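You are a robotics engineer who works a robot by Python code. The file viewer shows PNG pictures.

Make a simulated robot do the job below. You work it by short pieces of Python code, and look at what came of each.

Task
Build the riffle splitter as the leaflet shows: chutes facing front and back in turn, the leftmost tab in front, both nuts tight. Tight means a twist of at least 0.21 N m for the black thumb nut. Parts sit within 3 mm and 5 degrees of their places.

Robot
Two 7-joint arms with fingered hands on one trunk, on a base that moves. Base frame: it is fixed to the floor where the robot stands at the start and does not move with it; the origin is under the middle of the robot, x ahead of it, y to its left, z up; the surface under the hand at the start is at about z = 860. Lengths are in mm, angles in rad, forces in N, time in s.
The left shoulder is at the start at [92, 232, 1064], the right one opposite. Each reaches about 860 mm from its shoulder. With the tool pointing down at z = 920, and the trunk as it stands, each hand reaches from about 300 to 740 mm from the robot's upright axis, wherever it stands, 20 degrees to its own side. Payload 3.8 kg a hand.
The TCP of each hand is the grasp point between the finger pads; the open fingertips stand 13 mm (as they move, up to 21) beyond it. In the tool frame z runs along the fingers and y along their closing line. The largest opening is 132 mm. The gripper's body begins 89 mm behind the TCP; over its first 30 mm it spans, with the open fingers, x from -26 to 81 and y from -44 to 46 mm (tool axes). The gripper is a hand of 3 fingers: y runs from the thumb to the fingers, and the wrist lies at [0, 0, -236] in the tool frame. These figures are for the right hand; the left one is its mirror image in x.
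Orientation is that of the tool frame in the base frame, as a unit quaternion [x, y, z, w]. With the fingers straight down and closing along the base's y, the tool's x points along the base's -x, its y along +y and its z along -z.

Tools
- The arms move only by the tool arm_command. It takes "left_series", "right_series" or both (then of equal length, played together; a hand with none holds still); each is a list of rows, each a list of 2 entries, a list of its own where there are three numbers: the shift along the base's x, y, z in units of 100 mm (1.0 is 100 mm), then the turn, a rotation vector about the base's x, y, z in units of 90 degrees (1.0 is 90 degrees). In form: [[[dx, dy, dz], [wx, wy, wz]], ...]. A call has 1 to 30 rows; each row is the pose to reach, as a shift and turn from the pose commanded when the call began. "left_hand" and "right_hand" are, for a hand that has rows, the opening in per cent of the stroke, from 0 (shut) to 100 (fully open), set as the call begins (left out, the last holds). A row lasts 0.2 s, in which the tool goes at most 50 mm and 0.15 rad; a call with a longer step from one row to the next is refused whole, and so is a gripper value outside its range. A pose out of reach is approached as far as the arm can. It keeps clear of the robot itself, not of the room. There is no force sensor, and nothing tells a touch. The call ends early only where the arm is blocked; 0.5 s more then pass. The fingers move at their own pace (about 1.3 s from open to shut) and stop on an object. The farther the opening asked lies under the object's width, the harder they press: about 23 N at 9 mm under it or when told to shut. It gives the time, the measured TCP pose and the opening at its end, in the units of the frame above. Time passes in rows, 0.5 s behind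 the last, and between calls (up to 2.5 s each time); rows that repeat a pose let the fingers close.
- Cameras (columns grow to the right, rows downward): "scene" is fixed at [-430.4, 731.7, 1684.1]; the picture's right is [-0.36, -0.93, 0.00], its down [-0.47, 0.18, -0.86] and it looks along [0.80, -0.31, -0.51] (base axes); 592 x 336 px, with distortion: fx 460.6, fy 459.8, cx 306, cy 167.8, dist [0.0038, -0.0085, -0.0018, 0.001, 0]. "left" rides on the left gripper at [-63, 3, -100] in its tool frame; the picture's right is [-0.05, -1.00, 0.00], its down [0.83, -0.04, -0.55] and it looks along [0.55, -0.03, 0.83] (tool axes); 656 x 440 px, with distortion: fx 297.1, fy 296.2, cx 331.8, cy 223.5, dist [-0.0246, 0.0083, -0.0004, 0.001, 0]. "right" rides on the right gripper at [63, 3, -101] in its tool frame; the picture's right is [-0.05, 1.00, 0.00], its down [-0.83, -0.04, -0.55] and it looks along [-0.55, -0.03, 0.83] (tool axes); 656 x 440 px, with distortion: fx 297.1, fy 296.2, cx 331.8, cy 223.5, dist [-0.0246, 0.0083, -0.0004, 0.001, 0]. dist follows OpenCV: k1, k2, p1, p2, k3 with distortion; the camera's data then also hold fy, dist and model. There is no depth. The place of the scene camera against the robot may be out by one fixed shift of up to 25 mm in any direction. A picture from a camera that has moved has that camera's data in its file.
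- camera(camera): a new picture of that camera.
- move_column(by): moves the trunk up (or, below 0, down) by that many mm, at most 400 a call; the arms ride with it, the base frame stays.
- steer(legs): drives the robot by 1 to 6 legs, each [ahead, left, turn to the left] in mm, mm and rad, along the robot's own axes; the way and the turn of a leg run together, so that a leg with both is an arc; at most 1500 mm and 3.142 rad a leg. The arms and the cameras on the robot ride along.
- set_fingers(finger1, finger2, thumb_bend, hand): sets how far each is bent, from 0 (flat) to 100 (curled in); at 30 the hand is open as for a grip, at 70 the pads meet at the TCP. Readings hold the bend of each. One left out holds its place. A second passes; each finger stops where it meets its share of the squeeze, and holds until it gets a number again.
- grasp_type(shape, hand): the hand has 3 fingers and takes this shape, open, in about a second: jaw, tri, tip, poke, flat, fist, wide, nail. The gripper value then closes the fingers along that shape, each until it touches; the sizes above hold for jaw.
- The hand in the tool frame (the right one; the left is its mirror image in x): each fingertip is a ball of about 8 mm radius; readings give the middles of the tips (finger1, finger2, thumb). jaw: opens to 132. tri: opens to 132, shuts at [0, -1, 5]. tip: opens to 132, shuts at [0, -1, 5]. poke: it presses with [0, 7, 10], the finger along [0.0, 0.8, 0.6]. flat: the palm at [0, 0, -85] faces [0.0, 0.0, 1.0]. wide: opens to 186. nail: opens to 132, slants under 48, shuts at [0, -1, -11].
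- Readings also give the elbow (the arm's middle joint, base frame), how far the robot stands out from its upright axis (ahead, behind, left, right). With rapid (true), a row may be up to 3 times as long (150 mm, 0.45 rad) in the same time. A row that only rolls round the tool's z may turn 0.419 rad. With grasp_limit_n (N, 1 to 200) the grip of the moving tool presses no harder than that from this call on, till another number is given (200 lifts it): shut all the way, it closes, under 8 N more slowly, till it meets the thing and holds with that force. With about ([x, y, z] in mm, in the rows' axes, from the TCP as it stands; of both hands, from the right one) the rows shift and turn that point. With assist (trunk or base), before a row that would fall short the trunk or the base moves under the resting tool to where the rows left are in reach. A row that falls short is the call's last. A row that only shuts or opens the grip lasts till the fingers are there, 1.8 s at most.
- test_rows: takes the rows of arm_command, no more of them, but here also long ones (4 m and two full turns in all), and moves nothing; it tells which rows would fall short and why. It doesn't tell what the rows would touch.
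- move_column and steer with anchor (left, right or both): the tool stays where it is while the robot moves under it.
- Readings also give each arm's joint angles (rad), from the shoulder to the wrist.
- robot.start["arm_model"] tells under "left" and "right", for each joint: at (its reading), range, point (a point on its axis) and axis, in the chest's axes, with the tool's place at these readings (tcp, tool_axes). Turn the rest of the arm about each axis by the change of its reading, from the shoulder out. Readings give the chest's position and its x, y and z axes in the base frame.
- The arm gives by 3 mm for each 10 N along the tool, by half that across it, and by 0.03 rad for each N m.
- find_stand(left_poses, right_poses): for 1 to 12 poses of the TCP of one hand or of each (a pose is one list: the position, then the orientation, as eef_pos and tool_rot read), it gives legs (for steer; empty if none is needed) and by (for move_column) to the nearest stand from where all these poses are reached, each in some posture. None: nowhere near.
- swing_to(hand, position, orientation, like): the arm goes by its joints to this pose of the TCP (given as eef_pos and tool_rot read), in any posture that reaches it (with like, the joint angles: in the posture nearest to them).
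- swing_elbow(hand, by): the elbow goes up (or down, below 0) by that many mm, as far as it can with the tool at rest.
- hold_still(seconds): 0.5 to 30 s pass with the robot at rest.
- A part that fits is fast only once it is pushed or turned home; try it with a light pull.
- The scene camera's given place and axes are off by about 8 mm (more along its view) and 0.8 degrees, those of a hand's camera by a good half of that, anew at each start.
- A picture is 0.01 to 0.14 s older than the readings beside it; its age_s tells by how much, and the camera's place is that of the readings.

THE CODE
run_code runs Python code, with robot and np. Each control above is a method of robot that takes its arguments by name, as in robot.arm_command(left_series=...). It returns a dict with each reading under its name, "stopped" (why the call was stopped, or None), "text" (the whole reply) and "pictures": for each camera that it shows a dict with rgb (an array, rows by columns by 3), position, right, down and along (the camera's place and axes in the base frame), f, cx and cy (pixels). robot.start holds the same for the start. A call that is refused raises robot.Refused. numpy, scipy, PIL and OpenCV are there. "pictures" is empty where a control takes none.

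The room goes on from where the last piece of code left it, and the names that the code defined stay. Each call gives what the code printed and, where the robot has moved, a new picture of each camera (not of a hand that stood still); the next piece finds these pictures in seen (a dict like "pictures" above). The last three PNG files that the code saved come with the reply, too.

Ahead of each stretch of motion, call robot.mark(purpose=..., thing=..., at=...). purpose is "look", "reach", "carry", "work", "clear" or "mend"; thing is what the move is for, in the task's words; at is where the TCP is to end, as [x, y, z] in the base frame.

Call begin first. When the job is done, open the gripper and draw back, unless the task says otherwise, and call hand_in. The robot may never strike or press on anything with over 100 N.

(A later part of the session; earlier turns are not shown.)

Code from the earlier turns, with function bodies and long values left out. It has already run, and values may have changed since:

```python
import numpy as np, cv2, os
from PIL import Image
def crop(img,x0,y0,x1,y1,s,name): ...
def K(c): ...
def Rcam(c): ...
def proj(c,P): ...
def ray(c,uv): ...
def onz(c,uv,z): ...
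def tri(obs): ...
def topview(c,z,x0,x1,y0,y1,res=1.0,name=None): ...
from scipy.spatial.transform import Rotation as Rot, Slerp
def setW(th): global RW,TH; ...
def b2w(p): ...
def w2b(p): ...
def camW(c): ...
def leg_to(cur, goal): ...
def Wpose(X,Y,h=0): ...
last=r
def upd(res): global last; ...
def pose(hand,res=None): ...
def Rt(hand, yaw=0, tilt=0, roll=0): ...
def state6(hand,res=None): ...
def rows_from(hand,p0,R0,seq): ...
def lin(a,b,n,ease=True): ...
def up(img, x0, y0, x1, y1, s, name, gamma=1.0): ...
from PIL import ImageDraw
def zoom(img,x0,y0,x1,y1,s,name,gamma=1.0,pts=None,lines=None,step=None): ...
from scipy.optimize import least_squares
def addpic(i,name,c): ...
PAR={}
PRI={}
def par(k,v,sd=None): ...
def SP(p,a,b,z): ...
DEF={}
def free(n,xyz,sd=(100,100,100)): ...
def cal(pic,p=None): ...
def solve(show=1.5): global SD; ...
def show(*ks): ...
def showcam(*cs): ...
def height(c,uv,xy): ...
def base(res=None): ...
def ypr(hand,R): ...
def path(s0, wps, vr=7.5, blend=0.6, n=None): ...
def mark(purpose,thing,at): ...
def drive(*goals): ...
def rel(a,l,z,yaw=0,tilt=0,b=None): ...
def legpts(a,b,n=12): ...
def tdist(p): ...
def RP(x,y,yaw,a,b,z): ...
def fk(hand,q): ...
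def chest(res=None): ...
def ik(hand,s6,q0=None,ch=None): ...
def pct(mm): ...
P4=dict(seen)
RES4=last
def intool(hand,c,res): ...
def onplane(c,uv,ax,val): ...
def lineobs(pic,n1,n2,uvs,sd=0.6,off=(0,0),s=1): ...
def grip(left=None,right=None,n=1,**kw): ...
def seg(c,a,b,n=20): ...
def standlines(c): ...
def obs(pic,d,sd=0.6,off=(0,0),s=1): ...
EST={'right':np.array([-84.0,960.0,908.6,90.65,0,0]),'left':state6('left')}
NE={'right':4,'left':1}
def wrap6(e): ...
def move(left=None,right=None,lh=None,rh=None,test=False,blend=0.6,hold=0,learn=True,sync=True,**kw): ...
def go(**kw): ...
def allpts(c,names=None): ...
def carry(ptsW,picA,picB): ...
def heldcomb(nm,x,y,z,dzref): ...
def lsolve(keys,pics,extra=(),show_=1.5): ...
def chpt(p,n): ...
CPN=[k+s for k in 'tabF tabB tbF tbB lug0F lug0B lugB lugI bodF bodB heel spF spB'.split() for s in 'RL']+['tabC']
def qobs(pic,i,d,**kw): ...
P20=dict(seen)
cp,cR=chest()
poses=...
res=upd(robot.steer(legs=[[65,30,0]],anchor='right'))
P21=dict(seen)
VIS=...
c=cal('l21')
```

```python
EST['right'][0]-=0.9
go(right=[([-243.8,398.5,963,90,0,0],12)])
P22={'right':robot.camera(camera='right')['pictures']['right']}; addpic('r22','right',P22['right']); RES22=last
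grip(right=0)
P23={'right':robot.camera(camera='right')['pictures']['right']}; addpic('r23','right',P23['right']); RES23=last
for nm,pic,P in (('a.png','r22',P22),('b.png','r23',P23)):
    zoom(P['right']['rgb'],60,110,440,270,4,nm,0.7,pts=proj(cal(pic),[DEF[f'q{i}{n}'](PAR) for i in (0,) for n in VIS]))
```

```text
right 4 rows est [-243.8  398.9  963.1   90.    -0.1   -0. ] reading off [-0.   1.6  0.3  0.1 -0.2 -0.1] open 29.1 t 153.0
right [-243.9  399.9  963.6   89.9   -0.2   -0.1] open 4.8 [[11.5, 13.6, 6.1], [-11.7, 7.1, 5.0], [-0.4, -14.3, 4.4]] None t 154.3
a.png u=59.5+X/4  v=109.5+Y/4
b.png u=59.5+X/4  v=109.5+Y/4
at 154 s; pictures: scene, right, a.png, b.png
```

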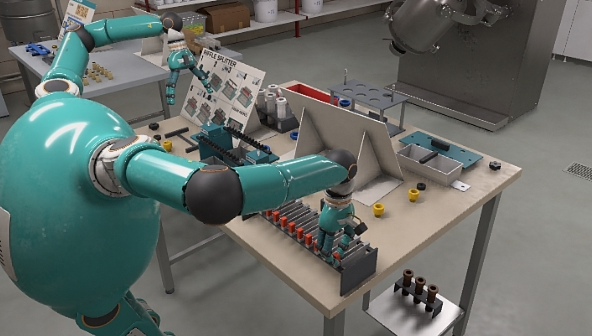

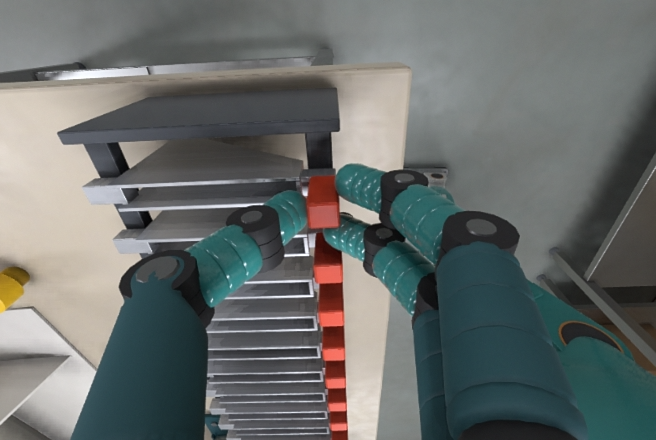

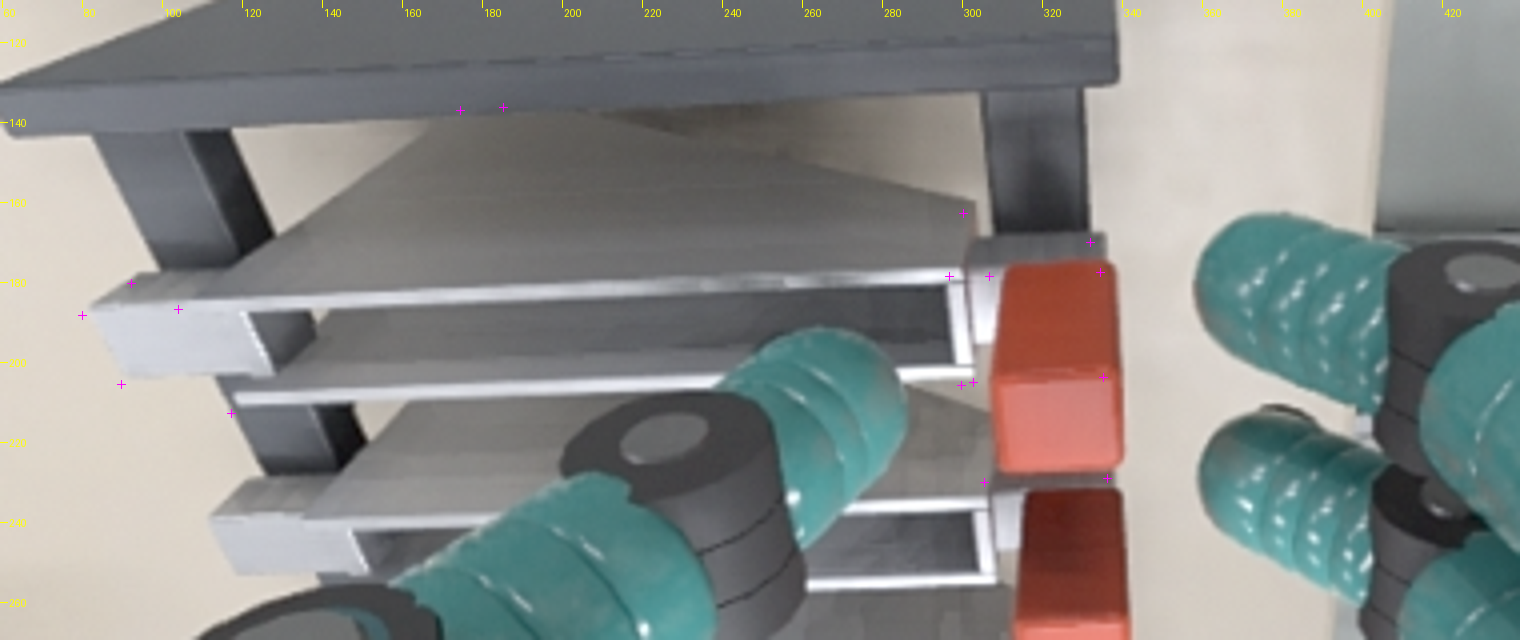

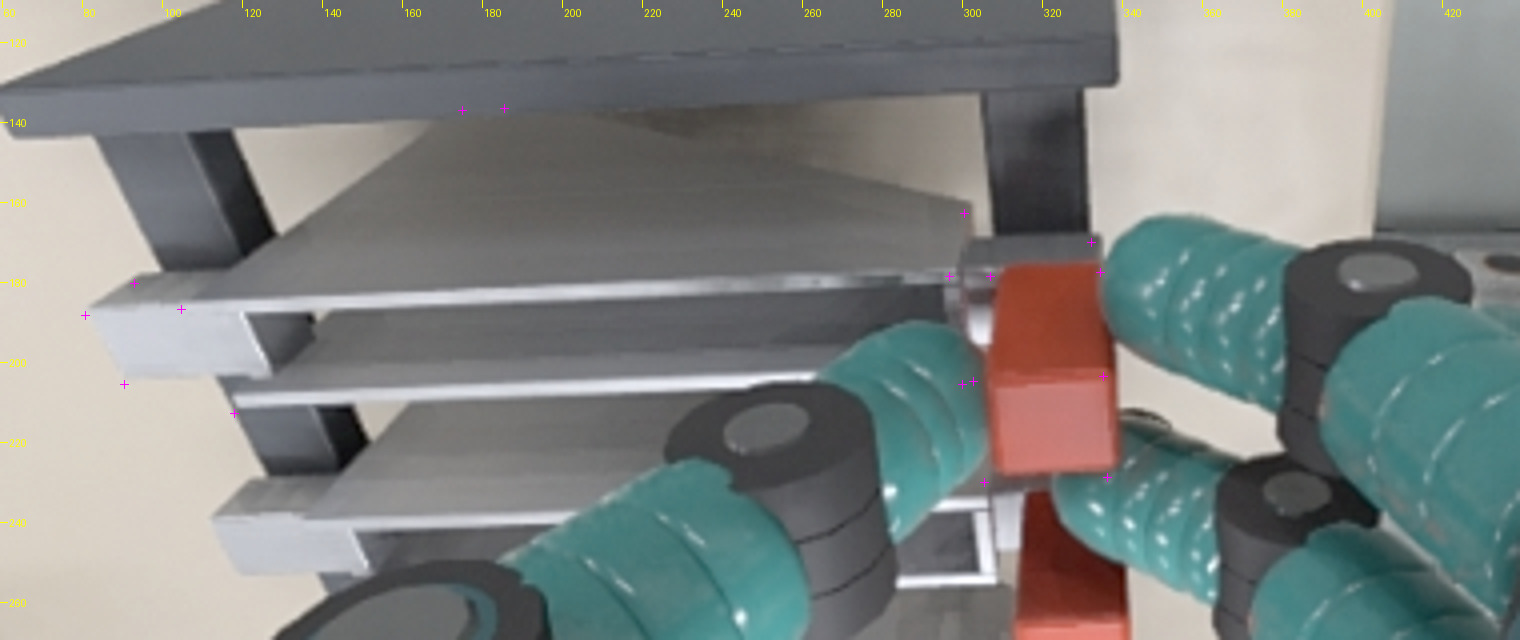

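```python
def slotY(k): return PAR['cy']+(5.5-k)*PAR['tp']
mark('carry','chute, tab in front, to the leftmost slot',[-193.3,slotY(0),1026])
e=EST['right'].copy()
go(right=[([e[0],e[1],985,90,0,0],12),([e[0]-3,e[1],1065,90,0,0],30),([-240,560,1132,90,0,0],45),([-215,900,1135,90,0,0],45),([-197,slotY(0)+2.3,1130,90,0,0],40),([-197,slotY(0)+2.3,1114,90,0,0],15)])
def snap(*cams):
    out={}
    for c_ in cams: out[c_]=robot.camera(camera=c_)['pictures'][c_]
    return out
P24=snap('right','left'); RES24=last; addpic('r24','right',P24['right']); addpic('l24','left',P24['left'])
print(last['right_fingertips'])
zoom(P24['left']['rgb'],235,200,415,440,5,'b.png',0.6)
```

```text
right 22 rows est [-197.  1049.4 1114.    90.     0.     0. ] reading off [-0.2  0.4 -0.1 -0.1  0.   0.1] open 2.3 t 159.1
[[12.3, 11.9, 6.6], [-11.7, -2.8, 0.3], [0.2, -9.0, 3.1]]
b.png u=234.5+X/5  v=199.5+Y/5
at 159 s; pictures: scene, right, b.png
```

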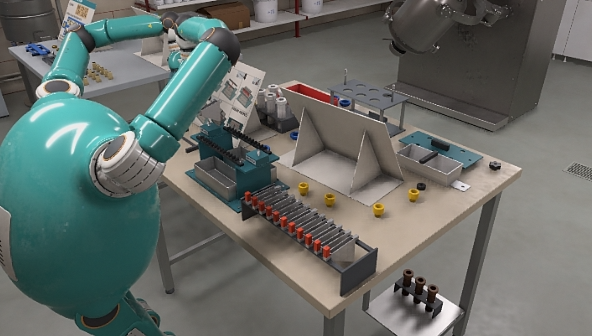

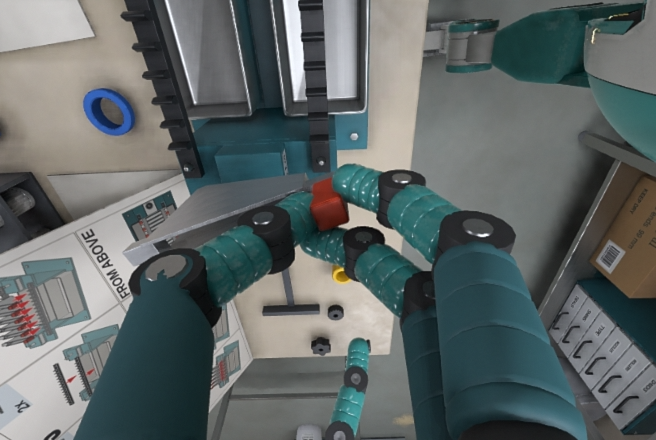

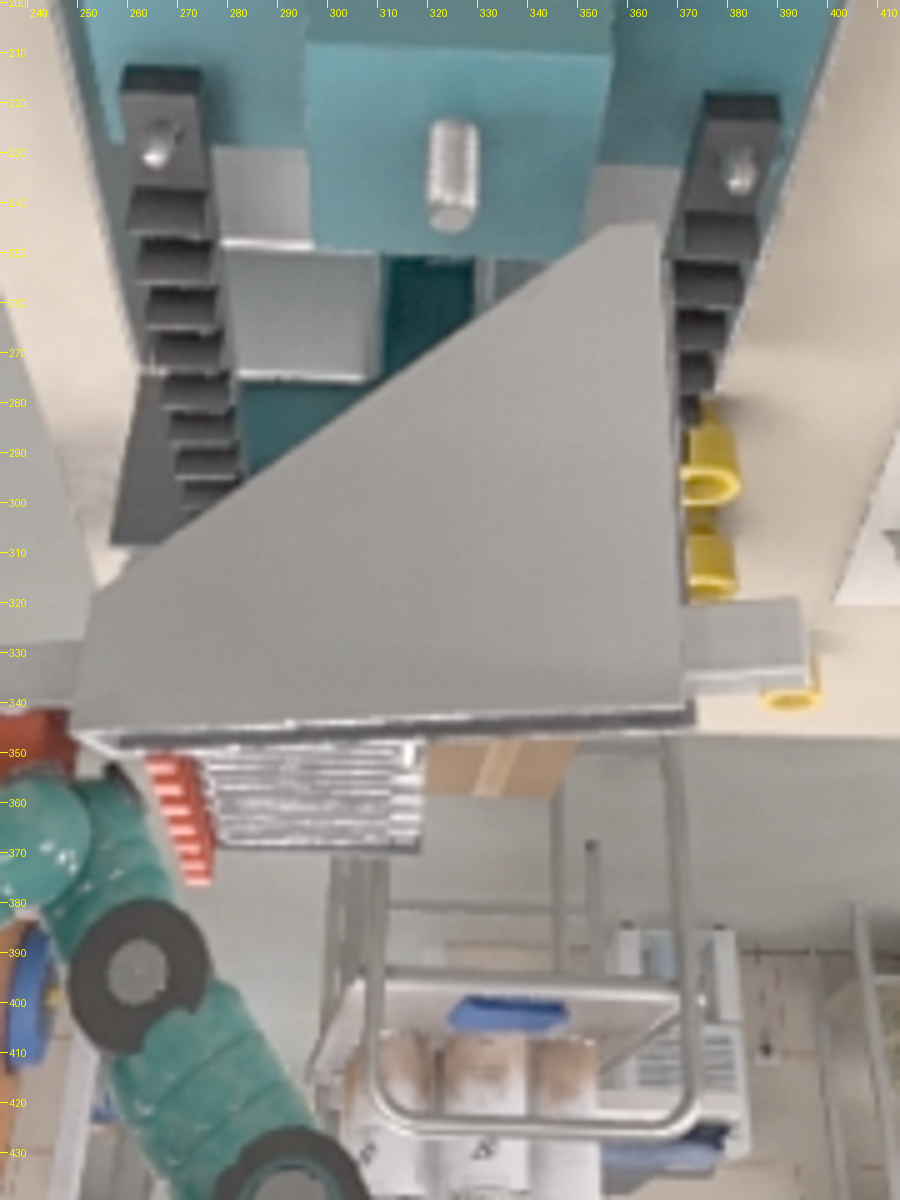

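```python
zoom(P24['right']['rgb'],110,140,400,290,5,'a.png',0.65)
zoom(P24['left']['rgb'],180,230,420,420,6,'b.png',0.7)
```

```text
a.png u=109.5+X/5  v=139.5+Y/5
b.png u=179.5+X/6  v=229.5+Y/6
at 159 s; pictures: a.png, b.png
```

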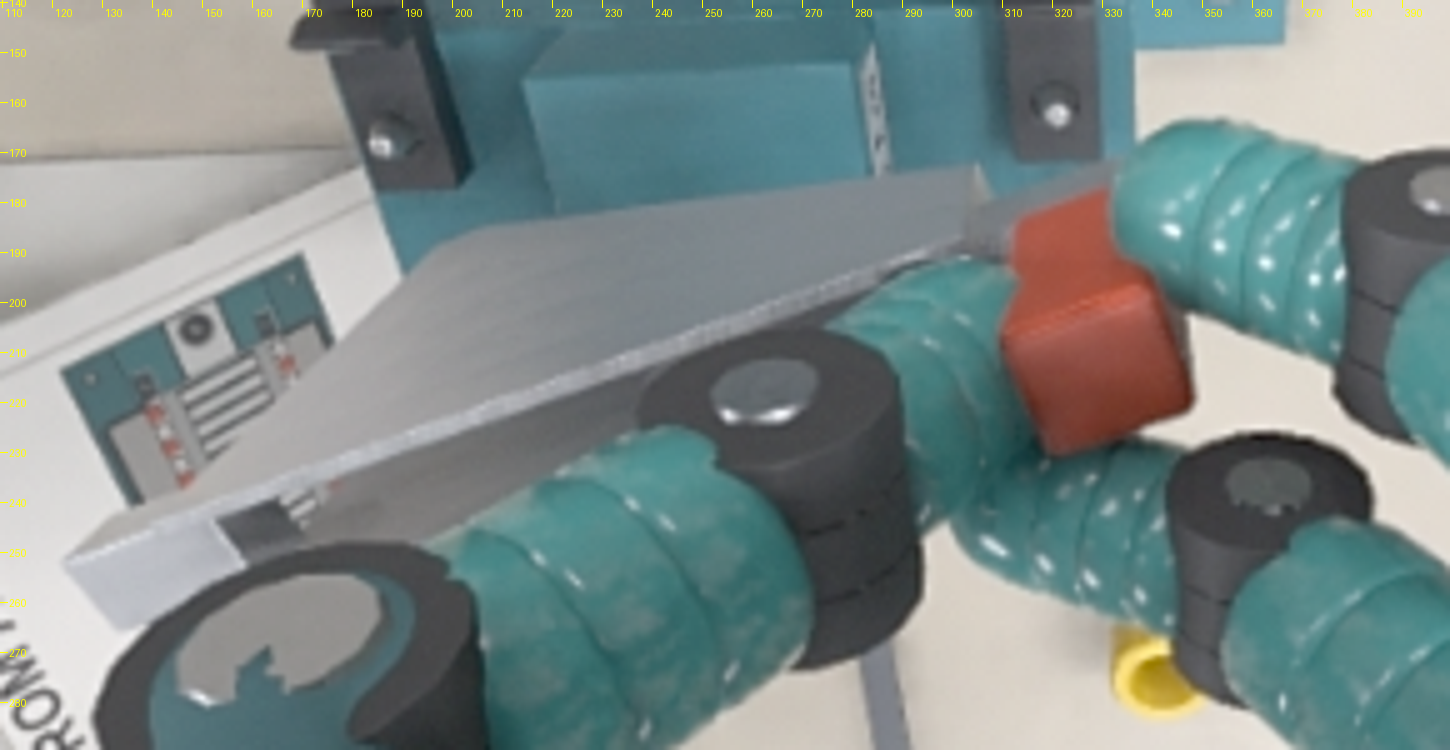

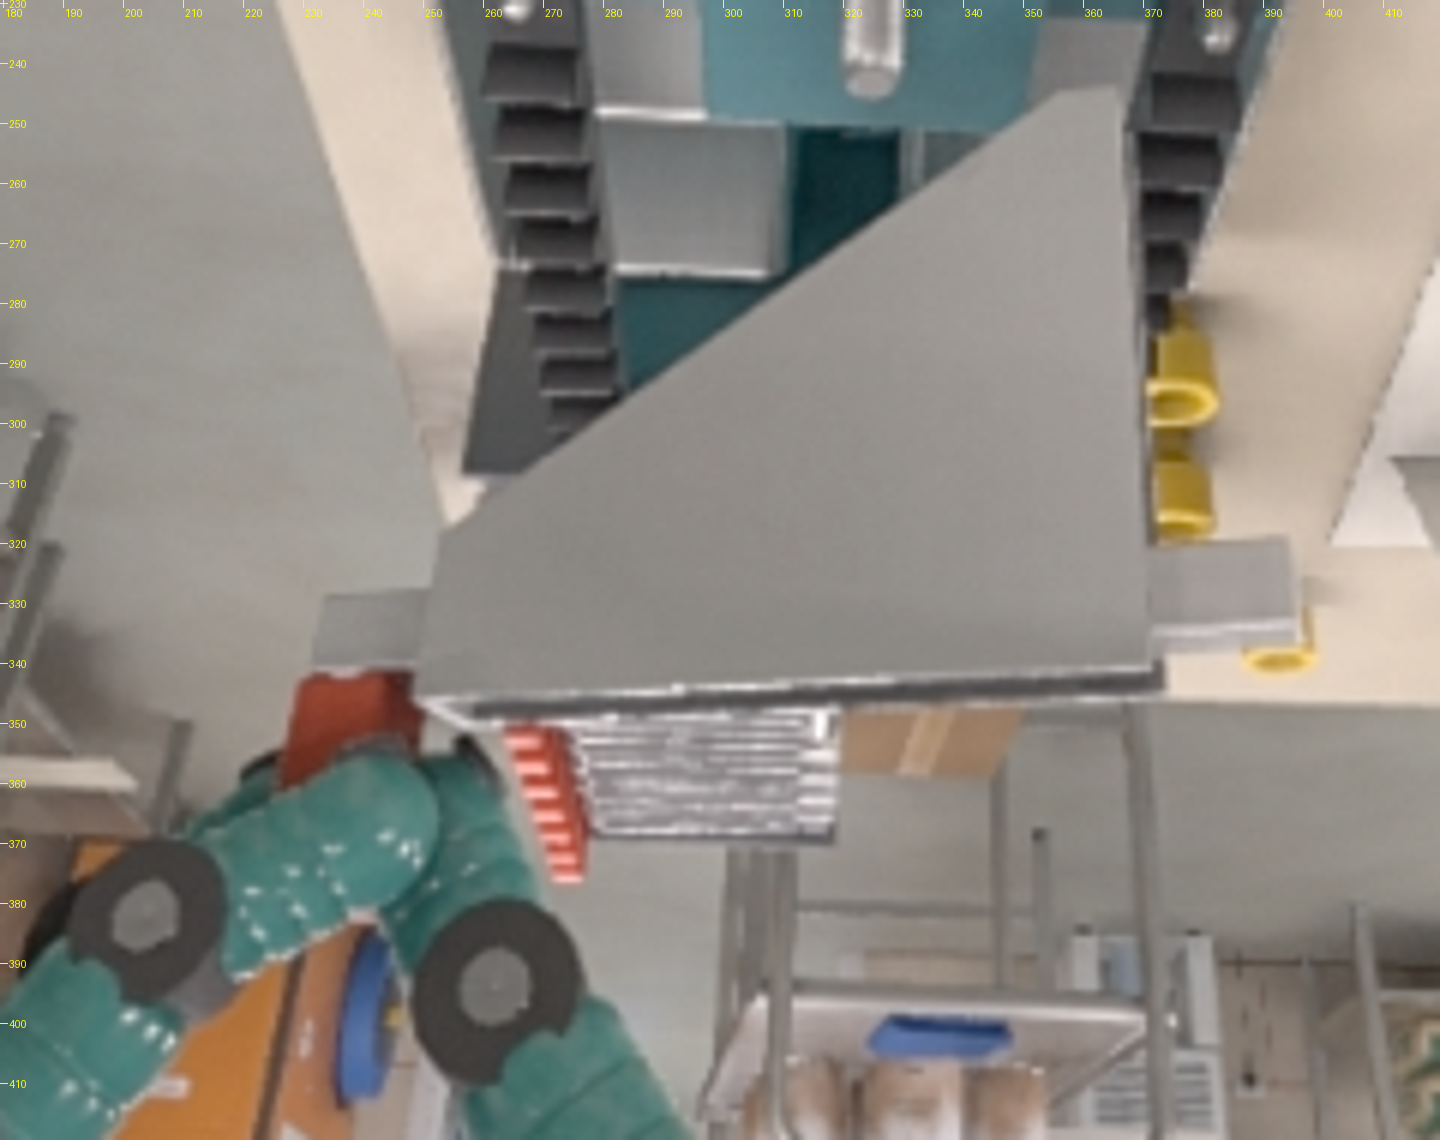

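```python
obs('l21',dict(shoFL=(101,108),shoBL=(1186,162),bkoFL=(431,268),bkoBL=(865,289),bkiFL=(444,558),bkiBL=(812,574),studL=(636,512),pinFL=(222,429),pinBL=(1038,464),bkiFR=(472,1139),bkiBR=(702,1147),bkoBR=(690,1236),shoBR=(864,1135),cap4=(992,885),cap5=(983,1027),cap6=(1106,1186)),off=(234.5,169.5),s=7)
obs('l21',dict(boltFL=(252.5,124),boltBL=(404,132)),1.0)
lsolve([],['l21']); show(*[f'l21_{a}{i}' for a in 'tr' for i in range(3)])
def heldchute(nm,c,yaw=0):
    for k,v in zip('xyz',c): par(nm+k,v,30)
    par(nm+'yaw',yaw,0.5); par(nm+'pit',0,0.3); par(nm+'rol',0,0.3)
    for n in CPN: DEF[nm+n]=lambda p,n=n:np.array([p[nm+'x'],p[nm+'y'],p[nm+'z']])+Rot.from_euler('ZYX',[p[nm+'yaw'],p[nm+'pit'],p[nm+'rol']]).apply(chpt(p,n))
    return [nm+k for k in ('x','y','z','yaw','pit','rol')]
def hobs(pic,nm,d,**kw): obs(pic,{nm+k:v for k,v in d.items()},**kw)
def chpose(nm): return np.array([PAR[nm+k] for k in 'xyz']),Rot.from_euler('ZYX',[PAR[nm+k] for k in ('yaw','pit','rol')]).as_matrix()
keys=heldchute('U0',[-145,1065,1082],0.3)
hobs('r24','U0',dict(tabBR=(1000,332),tabFR=(1148,272),tabBL=(1050,460),tabFL=(1197,405),lugBR=(62,560),lugBL=(119,633),lug0BR=(112,510),heelR=(975,168),spFR=(488,228),spBR=(446,242)),off=(109.5,139.5),s=5)
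obs('r24',dict(bkiFL=(851,63),bkiBL=(523,80),pinFL=(1057,114),pinBL=(381,145),baseFL=(1284,43)),off=(109.5,139.5),s=5)
hobs('l21','U0',dict(spFL=(1062,91),spBL=(1117,86),heelL=(441,535),bodFL=(416,699),bodBL=(1152,669),lug0BL=(1286,537),lugBL=(1296,619),lug0FL=(323,596)),off=(179.5,229.5),s=6)
lsolve(keys,['l21','r24'],show_=1.0)
show(*keys[:3]); print(np.degrees([PAR[k] for k in keys[3:]])); show(*[f'r24_{a}{i}' for a in 'tr' for i in range(3)])
print(DEF['U0tabC'](PAR),DEF['U0spBR'](PAR),DEF['U0spBL'](PAR),EST['right'])
```

```text
res l21 cap6 [ 1.6 -0.8]
cost 10.1
l21_t0=-0.4±0.4, l21_t1=0.1±0.4, l21_t2=0.2±0.5, l21_r0=-0.0011±0.0012, l21_r1=0.0002±0.0015, l21_r2=-0.0000±0.0018
  res l21 cap4 [-1.4  0.3]
  res l21 cap6 [ 1.6 -0.8]
  res l21 U0heelL [-0.2  1.1]
  res l21 U0bodBL [-0.1 -1.2]
  res r24 U0tabBR [-1.1 -0.5]
  res r24 U0tabFR [0.1 1.1]
  res r24 U0lugBL [ 0.3 -1.3]
  res r24 U0spBR [-1.1  1.2]
cost 30.0
U0x=-146.9±0.2, U0y=1066.9±0.3, U0z=1086.1±0.3
[17.5 -1.6  5.5]
r24_t0=-0.3±0.4, r24_t1=0.0±0.5, r24_t2=0.6±0.4, r24_r0=0.0000±0.0020, r24_r1=-0.0002±0.0018, r24_r2=0.0006±0.0023
[-198.7 1047.  1119.2] [-103.1 1079.5 1026.9] [-107.3 1092.6 1028.2] [-197.  1049.4 1114.    90.     0.     0. ]
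at 159 s; pictures: none, as the robot has not moved
```

```python
def hand_for(nm,target,yaw=0,hand='right',est=None):
    # hand pose (six numbers) that puts the held thing nm at target, upright, at this yaw
    est=EST[hand] if est is None else est
    pc,Rc=chpose(nm); Rh=Rt(hand,*est[3:])
    dR=Rot.from_euler('z',yaw,degrees=True).as_matrix()@Rc.T
    p=np.array(target,float)+dR@(est[:3]-pc)
    a=ypr(hand,dR@Rh); a[0]=est[3]+((a[0]-est[3]+180)%360-180)
    return np.r_[p,a]
ZC=PAR['zs']+7
g=hand_for('U0',[PAR['cx']-3,slotY(0),1080]); print(g,ZC)
mark('mend','chute, turned in the grip',g)
go(right=[(g,10,4)])
P25=snap('right','left'); RES25=last; addpic('r25','right',P25['right'])
print(last['right_fingertips'])
def predict(nm,nm2,picA,picB):
    # carries the held thing's pose from one picture of the hand's camera to the next
    pc,Rc=chpose(nm); a=cal(picA); b=cal(picB); M=Rcam(b).T@Rcam(a)
    keys=heldchute(nm2,b['position']+M@(pc-a['position']))
    for k,v in zip(keys[3:],Rot.from_matrix(M@Rc).as_euler('ZYX')): PAR[k]=v; PRI[k]=(v,PRI[k][1])
    return keys
keys=predict('U0','U1','r24','r25')
VL=['spFL','spBL','heelL','bodFL','bodBL','lug0BL','lugBL','lug0FL']
zoom(P25['right']['rgb'],110,110,400,280,5,'a.png',0.65,pts=np.r_[proj(cal('r25'),[DEF['U1'+n](PAR) for n in VIS]),allpts(cal('r25'))])
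zoom(P25['left']['rgb'],200,230,420,400,6,'b.png',0.7,pts=proj(cal('l21'),[DEF['U1'+n](PAR) for n in VL]))
```

```text
[-194.3 1048.2 1109.4   72.4   -5.7   -0.1] 996.5725502634343
right 6 rows est [-194.2 1048.3 1109.4   72.4   -5.8   -0.1] reading off [ 0.4  0.3  0.  -0.  -0.1  0.1] open 2.3 t 160.7
[[12.3, 11.9, 6.6], [-11.7, -2.8, 0.3], [0.2, -9.0, 3.1]]
a.png u=109.5+X/5  v=109.5+Y/5
b.png u=199.5+X/6  v=229.5+Y/6
at 161 s; pictures: scene, right, a.png, b.png
```

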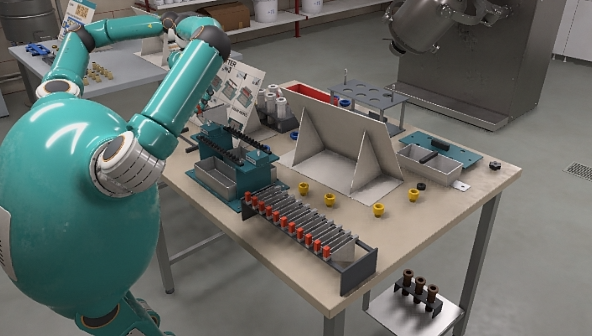

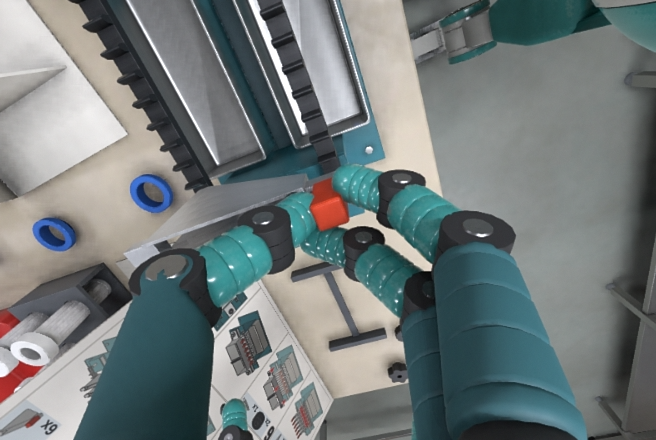

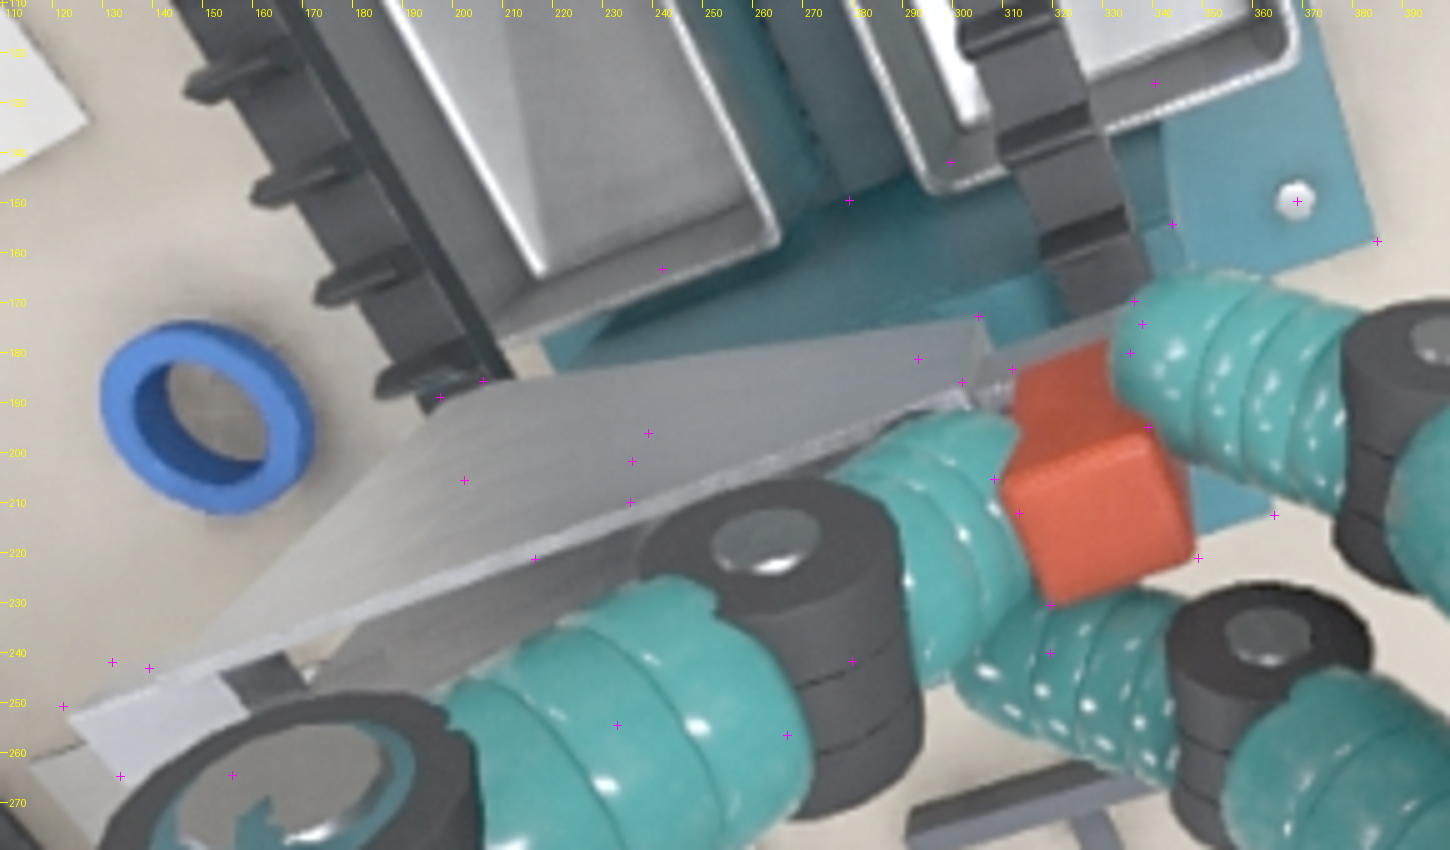

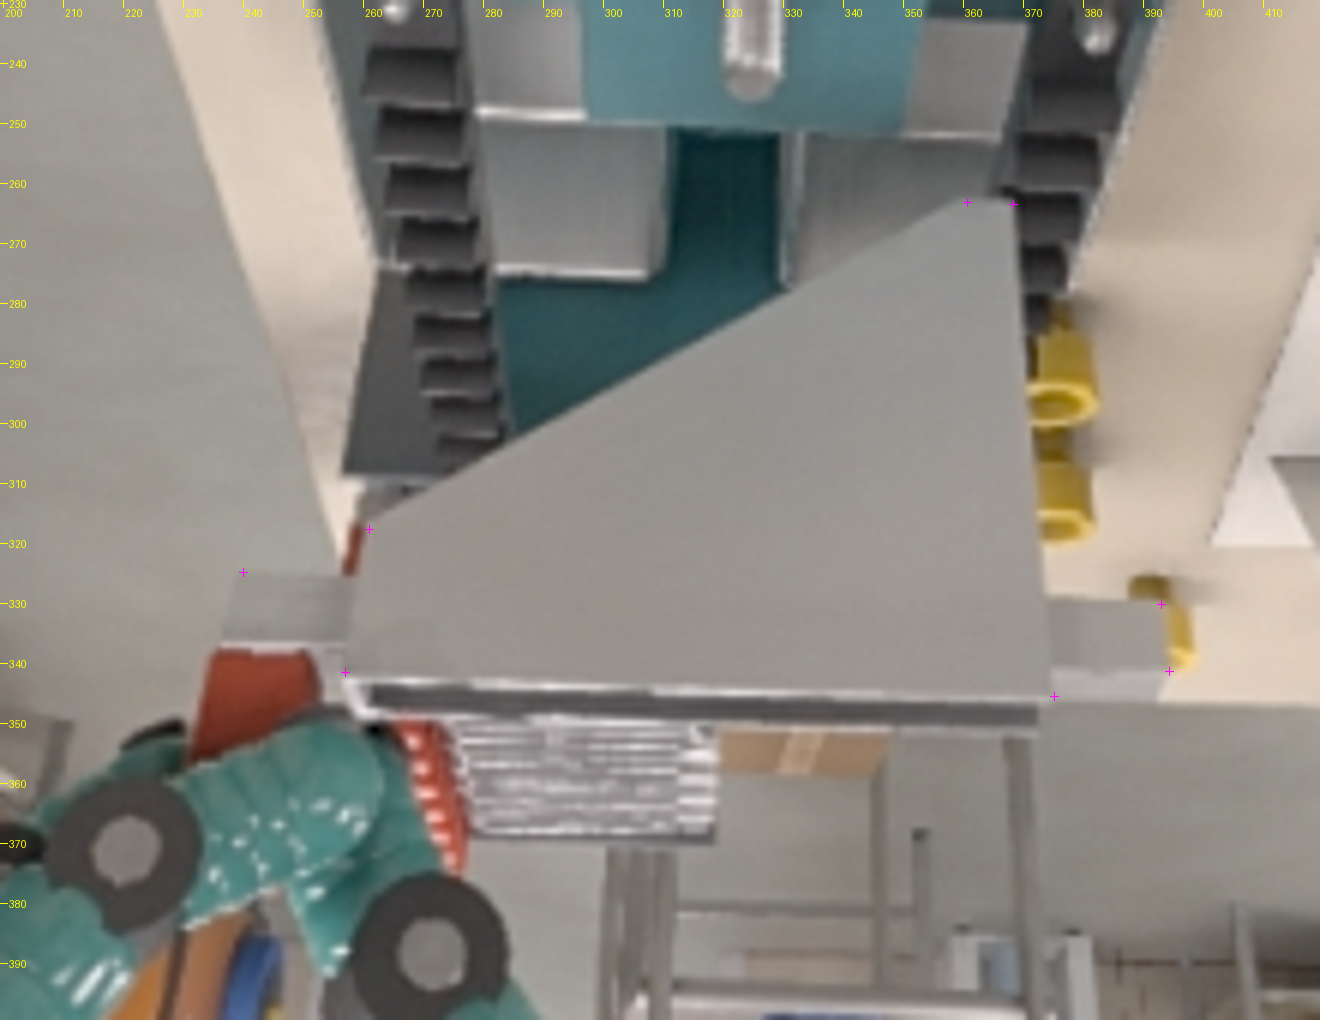

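```python
from scipy.ndimage import map_coordinates, gaussian_filter
def boxP(lo,hi):
    N=np.r_[np.eye(3),-np.eye(3)]; return N,np.r_[hi,-np.array(lo,float)]
def boxE(lo,hi):
    E=[]
    for ax in range(3):
        o=[i for i in range(3) if i!=ax]
        for a in (0,1):
            for b in (0,1):
                p=np.array(lo,float); q=p.copy(); q[ax]=hi[ax]
                p[o[0]]=q[o[0]]=(lo,hi)[a][o[0]]; p[o[1]]=q[o[1]]=(lo,hi)[b][o[1]]
                E.append((p,q))
    return E
def xform(P,p,R): N,d=P; N2=N@R.T; return N2,d+N2@p
def hidden(cam,Q,polys,eps=0.35):
    D=Q-cam; out=np.zeros(len(Q),bool)
    for N,d in polys:
        den=D@N.T; num=(d-eps)-N@cam
        with np.errstate(divide='ignore',invalid='ignore'): t=num/den
        t0=np.where(den<0,t,-np.inf).max(1); t1=np.where(den>0,t,np.inf).min(1)
        out|=(np.maximum(t0,0)<np.minimum(t1,1))
    return out
def chute_geo():
    g=lambda k:PAR['c_'+k]; P=lambda n:chpt(PAR,n)
    N,d=boxP([-g('ba'),-g('bw'),-g('d2')],[g('ba'),g('bw'),g('bt')])
    n=np.array([-(g('d2')-g('d1')),0,-(g('a2')+g('ba'))]); n/=np.linalg.norm(n)
    polys=[(np.r_[N,[n]],np.r_[d,n@P('heelR')]),boxP([g('li'),-g('lw'),0],[g('la'),g('lw'),g('lt')]),boxP([-g('la'),-g('lw'),0],[-g('ba'),g('lw'),g('lt')]),boxP([-g('ta')-g('tx'),-g('ty'),g('lt')],[-g('ta')+g('tx'),g('ty'),g('tt')])]
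    E=[]
    for s in 'RL':
        for a,b in (('bodF','bodB'),('heel','spF'),('spF','spB'),('spB','bodB'),('heel','bodF'),('lug0B','lugB'),('tabF','tabB'),('tabF','tbF'),('tabB','tbB')): E.append((P(a+s),P(b+s),a+b))
        sb=-1 if s=='R' else 1
        E.append((P('lug0B'+s),np.array([g('ba')+1,sb*g('lw'),0]),'lugbot')); E.append((P('lugB'+s),np.array([g('ba')+1,sb*g('lw'),g('lt')]),'lugtop'))
        E.append((P('lug0F'+s),np.array([-g('ba')-1,sb*g('lw'),0]),'lugbot')); E.append((P('lug0F'+s),P('lug0F'+s)+[0,0,g('lt')],'lugend'))
    for a in ('tabF','tabB','lugB','bodF'): E.append((P(a+'R'),P(a+'L'),a))
    return polys,E
CPOLY,CEDGE=chute_geo()
COMB={'F':[PAR['cx']-PAR['ap']+0.3,PAR['cy'],0.],'B':[PAR['cx']+PAR['ap']-0.3,PAR['cy'],0.]}
PLACED={}; INRACK=set(range(1,12))
def static_geo(rack=False):
    p=PAR; polys=[];E=[]; c=np.array([p['cx'],p['cy'],0])
    def add(lo,hi,tag,edges=True):
        lo,hi=np.minimum(lo,hi)+c,np.maximum(lo,hi)+c; polys.append(boxP(lo,hi))
        if edges: E.extend((a,b,tag) for a,b in boxE(lo,hi) if (a[2]==hi[2] or b[2]==hi[2]))
    for s in (-1,1):
        add([-p['at'],s*p['bi'],p['zbase']],[p['at'],s*(p['bi']+5),p['zs']],'tower',False)
        add([-p['at'],s*p['bi'],p['zs']-6],[p['at'],s*p['bo'],p['zs']],'shelf')
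        add([-p['ak'],s*p['bi'],p['zs']],[p['ak'],s*p['bo'],p['zk']],'block')
        add([-4,s*p['bs']-4,p['zk']],[4,s*p['bs']+4,p['zst']],'stud',False)
        add([s*14,-99,p['zbase']],[s*95,99,920],'pan',False)
    add([-p['A'],-p['B'],p['zt']],[p['A'],p['B'],p['zbase']],'base')
    for k,(x,y,yw) in COMB.items():
        o=np.array([x,y,0])-c; n0=len(E)
        add(o+[-p['cw'],-p['cl'],p['zs']],o+[p['cw'],p['cl'],ZC],'comb'+k)
        for t in range(13):
            yy=(6-t)*p['tp']; add(o+[-p['cw'],yy-2.0,ZC],o+[p['cw'],yy+2.0,ZC+p['th']-3],'tooth',False)
            add(o+[-p['cw'],yy-0.6,ZC],o+[p['cw'],yy+0.6,ZC+p['th']],'tooth',False)
    items=[(v[0],v[1],f'slot{k}') for k,v in PLACED.items()]
    if rack: items+=[(np.array([p[f'q{i}x'],p[f'q{i}y'],p['zrail']]),Rot.from_euler('z',p[f'q{i}yaw']).as_matrix(),f'q{i}') for i in INRACK]
    for pc,Rc,tag in items:
        polys+= [xform(P,pc,Rc) for P in CPOLY]
        E+=[(pc+Rc@a,pc+Rc@b,tag) for a,b,t in CEDGE if t.startswith(('tab','bodF','lugB'))]
    return polys,E
MASK={}
def mkmask(polys):
    m=np.zeros((440,656),np.uint8)
    for q in polys: cv2.fillPoly(m,[np.array(q,np.int32)],1)
    return m
MASK['rclosed']=mkmask([[(304,186),(270,190),(235,202),(195,234),(150,242),(112,280),(65,440),(217,440),(224,315),(272,282),(298,257),(310,225)],[(334,163),(360,156),(420,163),(470,203),(527,218),(602,440),(393,440),(398,320),(358,287),(300,257),(300,236),(342,236),(342,200)]])
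MASK['r30']=mkmask([[(290,195),(262,187),(205,205),(150,250),(85,275),(50,440),(205,440),(200,315),(262,272),(290,225)],[(354,165),(380,158),(455,166),(500,208),(556,225),(610,440),(430,440),(405,300),(354,245)]])
MASK['lopen']=mkmask([[(110,145),(165,145),(180,210),(160,330),(190,440),(0,440),(0,230)],[(488,200),(520,188),(585,220),(630,300),(656,440),(472,440),(492,310)]])
def sample(E,c,step=4,trim=2.0):
    Q=[];T=[];tags=[]
    for a,b,tag in E:
        L=np.linalg.norm(b-a); d=(b-a)/L; dist=np.linalg.norm((a+b)/2-c['position']); n=int(np.clip(L*297/dist/step,1,30))
        tr=min(trim,L*0.3)
        for s in np.linspace(tr,L-tr,n+2)[1:-1]: Q.append(a+d*s); T.append(d); tags.append(tag)
    return np.array(Q),np.array(T),np.array(tags)
def measure(img,c,Q,T,polys,mask,rng):
    n=(Q-c['position'])@Rcam(c).T
    ok=(n[:,2]>20)&(np.hypot(n[:,0],n[:,1])<1.4*n[:,2])
    uv=proj(c,Q); tg=proj(c,Q+T*0.5)-uv; ln=np.linalg.norm(tg,axis=1); tg/=ln[:,None]+1e-9
    ok&=(uv[:,0]>3)&(uv[:,0]<652)&(uv[:,1]>3)&(uv[:,1]<436)&(ln*n[:,2]/297>0.1)
    ok&=~hidden(c['position'],Q,polys)
    iu=np.clip(np.nan_to_num(uv).round(),0,[655,439]).astype(int); ok&=mask[iu[:,1],iu[:,0]]==0
    nr=np.c_[-tg[:,1],tg[:,0]]; s=np.arange(-rng-1,rng+1.01,0.25)
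    G=np.nan_to_num(uv)[:,None,None,:]+nr[:,None,None,:]*s[None,:,None,None]+tg[:,None,None,:]*np.array([-1.5,0,1.5])[None,None,:,None]
    prof=np.stack([map_coordinates(img[...,k],[G[...,1],G[...,0]],order=1,mode='nearest').mean(2) for k in range(3)],2)
    g=np.linalg.norm(prof[:,6:]-prof[:,:-6],axis=2)/1.5; s=s[3:-3]
    pk=(g[:,1:-1]>=g[:,:-2])&(g[:,1:-1]>g[:,2:]); sc=np.where(pk,np.minimum(g[:,1:-1],25)*np.exp(-0.5*(s[1:-1]/(0.7*rng))**2),0)
    j=sc.argmax(1)+1; i=np.arange(len(Q)); gm=g[i,j]; ok&=(sc.max(1)>0)&(gm>5)
    off=s[j]+0.25*0.5*(g[i,j-1]-g[i,j+1])/np.minimum(g[i,j-1]-2*g[i,j]+g[i,j+1],-1e-6)
    return ok,uv+nr*np.clip(off,-rng,rng)[:,None],nr,np.clip(gm/15,0.3,1)
def prep(rgb): return gaussian_filter(255*(rgb/255.)**0.65,(0.5,0.5,0))
def shifted(c,x,about):
    R=Rot.from_rotvec(x[3:6]).as_matrix(); d=dict(c); d['position']=about+x[:3]+R@(c['position']-about)
    for k in ('right','down','along'): d[k]=R@c[k]
    return d
MOUNT={h:intool(h,camW(P4[h]),RES4) for h in ('left','right')}
def camfor(hand,s6):
    R=Rt(hand,*s6[3:]); d=dict(MOUNT[hand]); d['position']=s6[:3]+R@d['position']
    for k in ('right','down','along'): d[k]=R@d[k]
    return cal((hand,d))
def efit(rgbR,s6,held=None,rgbL=None,cL=None,mask='rclosed',rack=False,rngs=(4,3,2,1.5,1.2),hsd=(2,0.04),out='a.png',box=None,stat=True):
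    # fits the right hand's true pose (and a held chute's pose) to the edges in the pictures
    cR=camfor('right',s6); about=s6[:3]; IR=prep(rgbR); IL=prep(rgbL) if rgbL is not None else None
    SPo,SE=static_geo(rack); Qs,Ts,_=sample(SE,cR)
    x=np.zeros(12); sd=np.r_[[1.2]*3,[0.003]*3,[hsd[0]]*3,[hsd[1]]*3]
    if held is not None:
        p0,R0=held; piv=p0+R0@chpt(PAR,'tabC')-[0,0,8]
        loc=lambda c:sample([(p0+R0@a,p0+R0@b,t) for a,b,t in CEDGE],c,3)
        Qh,Th,_=loc(cR)
        if IL is not None:
            Ql,Tl,tl=loc(cL); keep=np.array([not t.startswith('tab') for t in tl]); Ql,Tl=Ql[keep],Tl[keep]
    def HT(x):
        Ra=Rot.from_rotvec(x[3:6]).as_matrix(); Rb=Rot.from_rotvec(x[9:12]).as_matrix()
        return Ra@Rb, about+x[:3]+Ra@(piv+x[6:9]-Rb@piv-about)
    for rng in rngs:
        c=shifted(cR,x,about); polys=list(SPo); sets=[]
        if held is not None:
            R,t=HT(x); polys+=[xform(P,R@p0+t,R@R0) for P in CPOLY]
            sets.append(('R',1,Qh)+measure(IR,c,Qh@R.T+t,Th@R.T,polys,MASK[mask],rng))
            if IL is not None: sets.append(('L',1,Ql)+measure(IL,cL,Ql@R.T+t,Tl@R.T,polys,MASK['lopen'],min(rng,2.5)))
        if stat: sets.append(('R',0,Qs)+measure(IR,c,Qs,Ts,polys,MASK[mask],min(rng,3)))
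        def res(x,split=False):
            o=[]; c=shifted(cR,x,about)
            if held is not None: R,t=HT(x)
            for cam,h,Q,ok,uv,nr,w in sets:
                q=Q[ok]@R.T+t if h else Q[ok]
                e=((proj(c if cam=='R' else cL,q)-uv[ok])*nr[ok]).sum(1)
                o.append(e if split else w[ok]*np.sign(e)*np.sqrt(np.log1p((e/(0.25*rng+0.2))**2))*(0.25*rng+0.2)/1.0)
            return o if split else np.concatenate(o+[x/sd])
        s=least_squares(res,x,x_scale=sd); x=s.x
    es=res(x,True); sig=np.sqrt(np.diag(np.linalg.inv(s.jac.T@s.jac)))
    print('fit: hand off',x[:3],np.degrees(x[3:6]),'sd',sig[:3],'| n,med',[(len(e),round(float(np.median(np.abs(e))),2)) for e in es if len(e)])
    Rh=Rot.from_rotvec(x[3:6]).as_matrix()@Rt('right',*s6[3:]); a=ypr('right',Rh); a[0]=s6[3]+((a[0]-s6[3]+180)%360-180)
    r=dict(hand=np.r_[s6[:3]+x[:3],a],cam=shifted(cR,x,about))
    if held is not None:
        R,t=HT(x); r['p'],r['R']=R@p0+t,R@R0
        r['inhand']=(Rh.T@(r['p']-r['hand'][:3]),Rh.T@r['R'])
        print('  chute',r['p'],'yaw,pitch,roll',np.round(Rot.from_matrix(r['R']).as_euler('ZYX',degrees=True),2).tolist(),'| in-hand change',x[6:9],np.degrees(x[9:]))
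    if out:
        ims=[]
        for cam,rgb,bx,sc in (('R',rgbR,box or (70,40,420,290),3),('L',rgbL,(200,210,440,400),3)):
            if rgb is None: continue
            x0,y0,x1,y1=bx; a=(255*(rgb[y0:y1,x0:x1]/255.)**0.65).astype(np.uint8)
            im=Image.fromarray(a).resize(((x1-x0)*sc,(y1-y0)*sc),Image.BICUBIC); d=ImageDraw.Draw(im)
            for cm,h,Q,ok,uv,nr,w in sets:
                if cm!=cam: continue
                q=Q[ok]@R.T+t if h else Q[ok]
                for u,v in proj(r['cam'] if cam=='R' else cL,q):
                    X,Y=(u-x0+.5)*sc,(v-y0+.5)*sc; d.rectangle([X-1,Y-1,X,Y],fill=(255,0,255) if h else (255,255,0))
            ims.append(im)
        W_=sum(i.width for i in ims); H_=max(i.height for i in ims); big=Image.new('RGB',(W_,H_)); o=0
        for i in ims: big.paste(i,(o,0)); o+=i.width
        big.save(out)
    return r
CL=cal('l21')
def inhand_from(nm,pic):
    # pose of the held thing in the tool frame, from a fitted picture
    c=cal(pic); c0=camfor('right',np.zeros(6)); R0=Rt('right',0,0,0); M=Rcam(c0).T@Rcam(c); pc,Rc=chpose(nm)
    return R0.T@(c0['position']+M@(pc-c['position'])),R0.T@M@Rc
def held_at(s6,ih): R=Rt('right',*s6[3:]); return s6[:3]+R@ih[0],R@ih[1]
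IH=inhand_from('U0','r24')
F=efit(P25['right']['rgb'],EST['right'],held_at(EST['right'],IH),P25['left']['rgb'],CL)
print(F['hand'],EST['right'],slotY(0),PAR['cx'])
```

```text
fit: hand off [ 0.8  1.1 -0.9] [0.1 0.1 0. ] sd [0.2 0.5 0.3] | n,med [(135, 0.15), (155, 0.24), (81, 0.3)]
  chute [-143.  1049.3 1081.5] yaw,pitch,roll [0.53, -0.16, -0.11] | in-hand change [-0.8 -0.3  1.2] [-0.1  0.   0.6]
[-193.4 1049.4 1108.5   72.5   -5.7    0. ] [-194.2 1048.3 1109.4   72.4   -5.8   -0.1] 1047.0095110706734 -139.05068517038077
at 161 s; pictures: a.png
```

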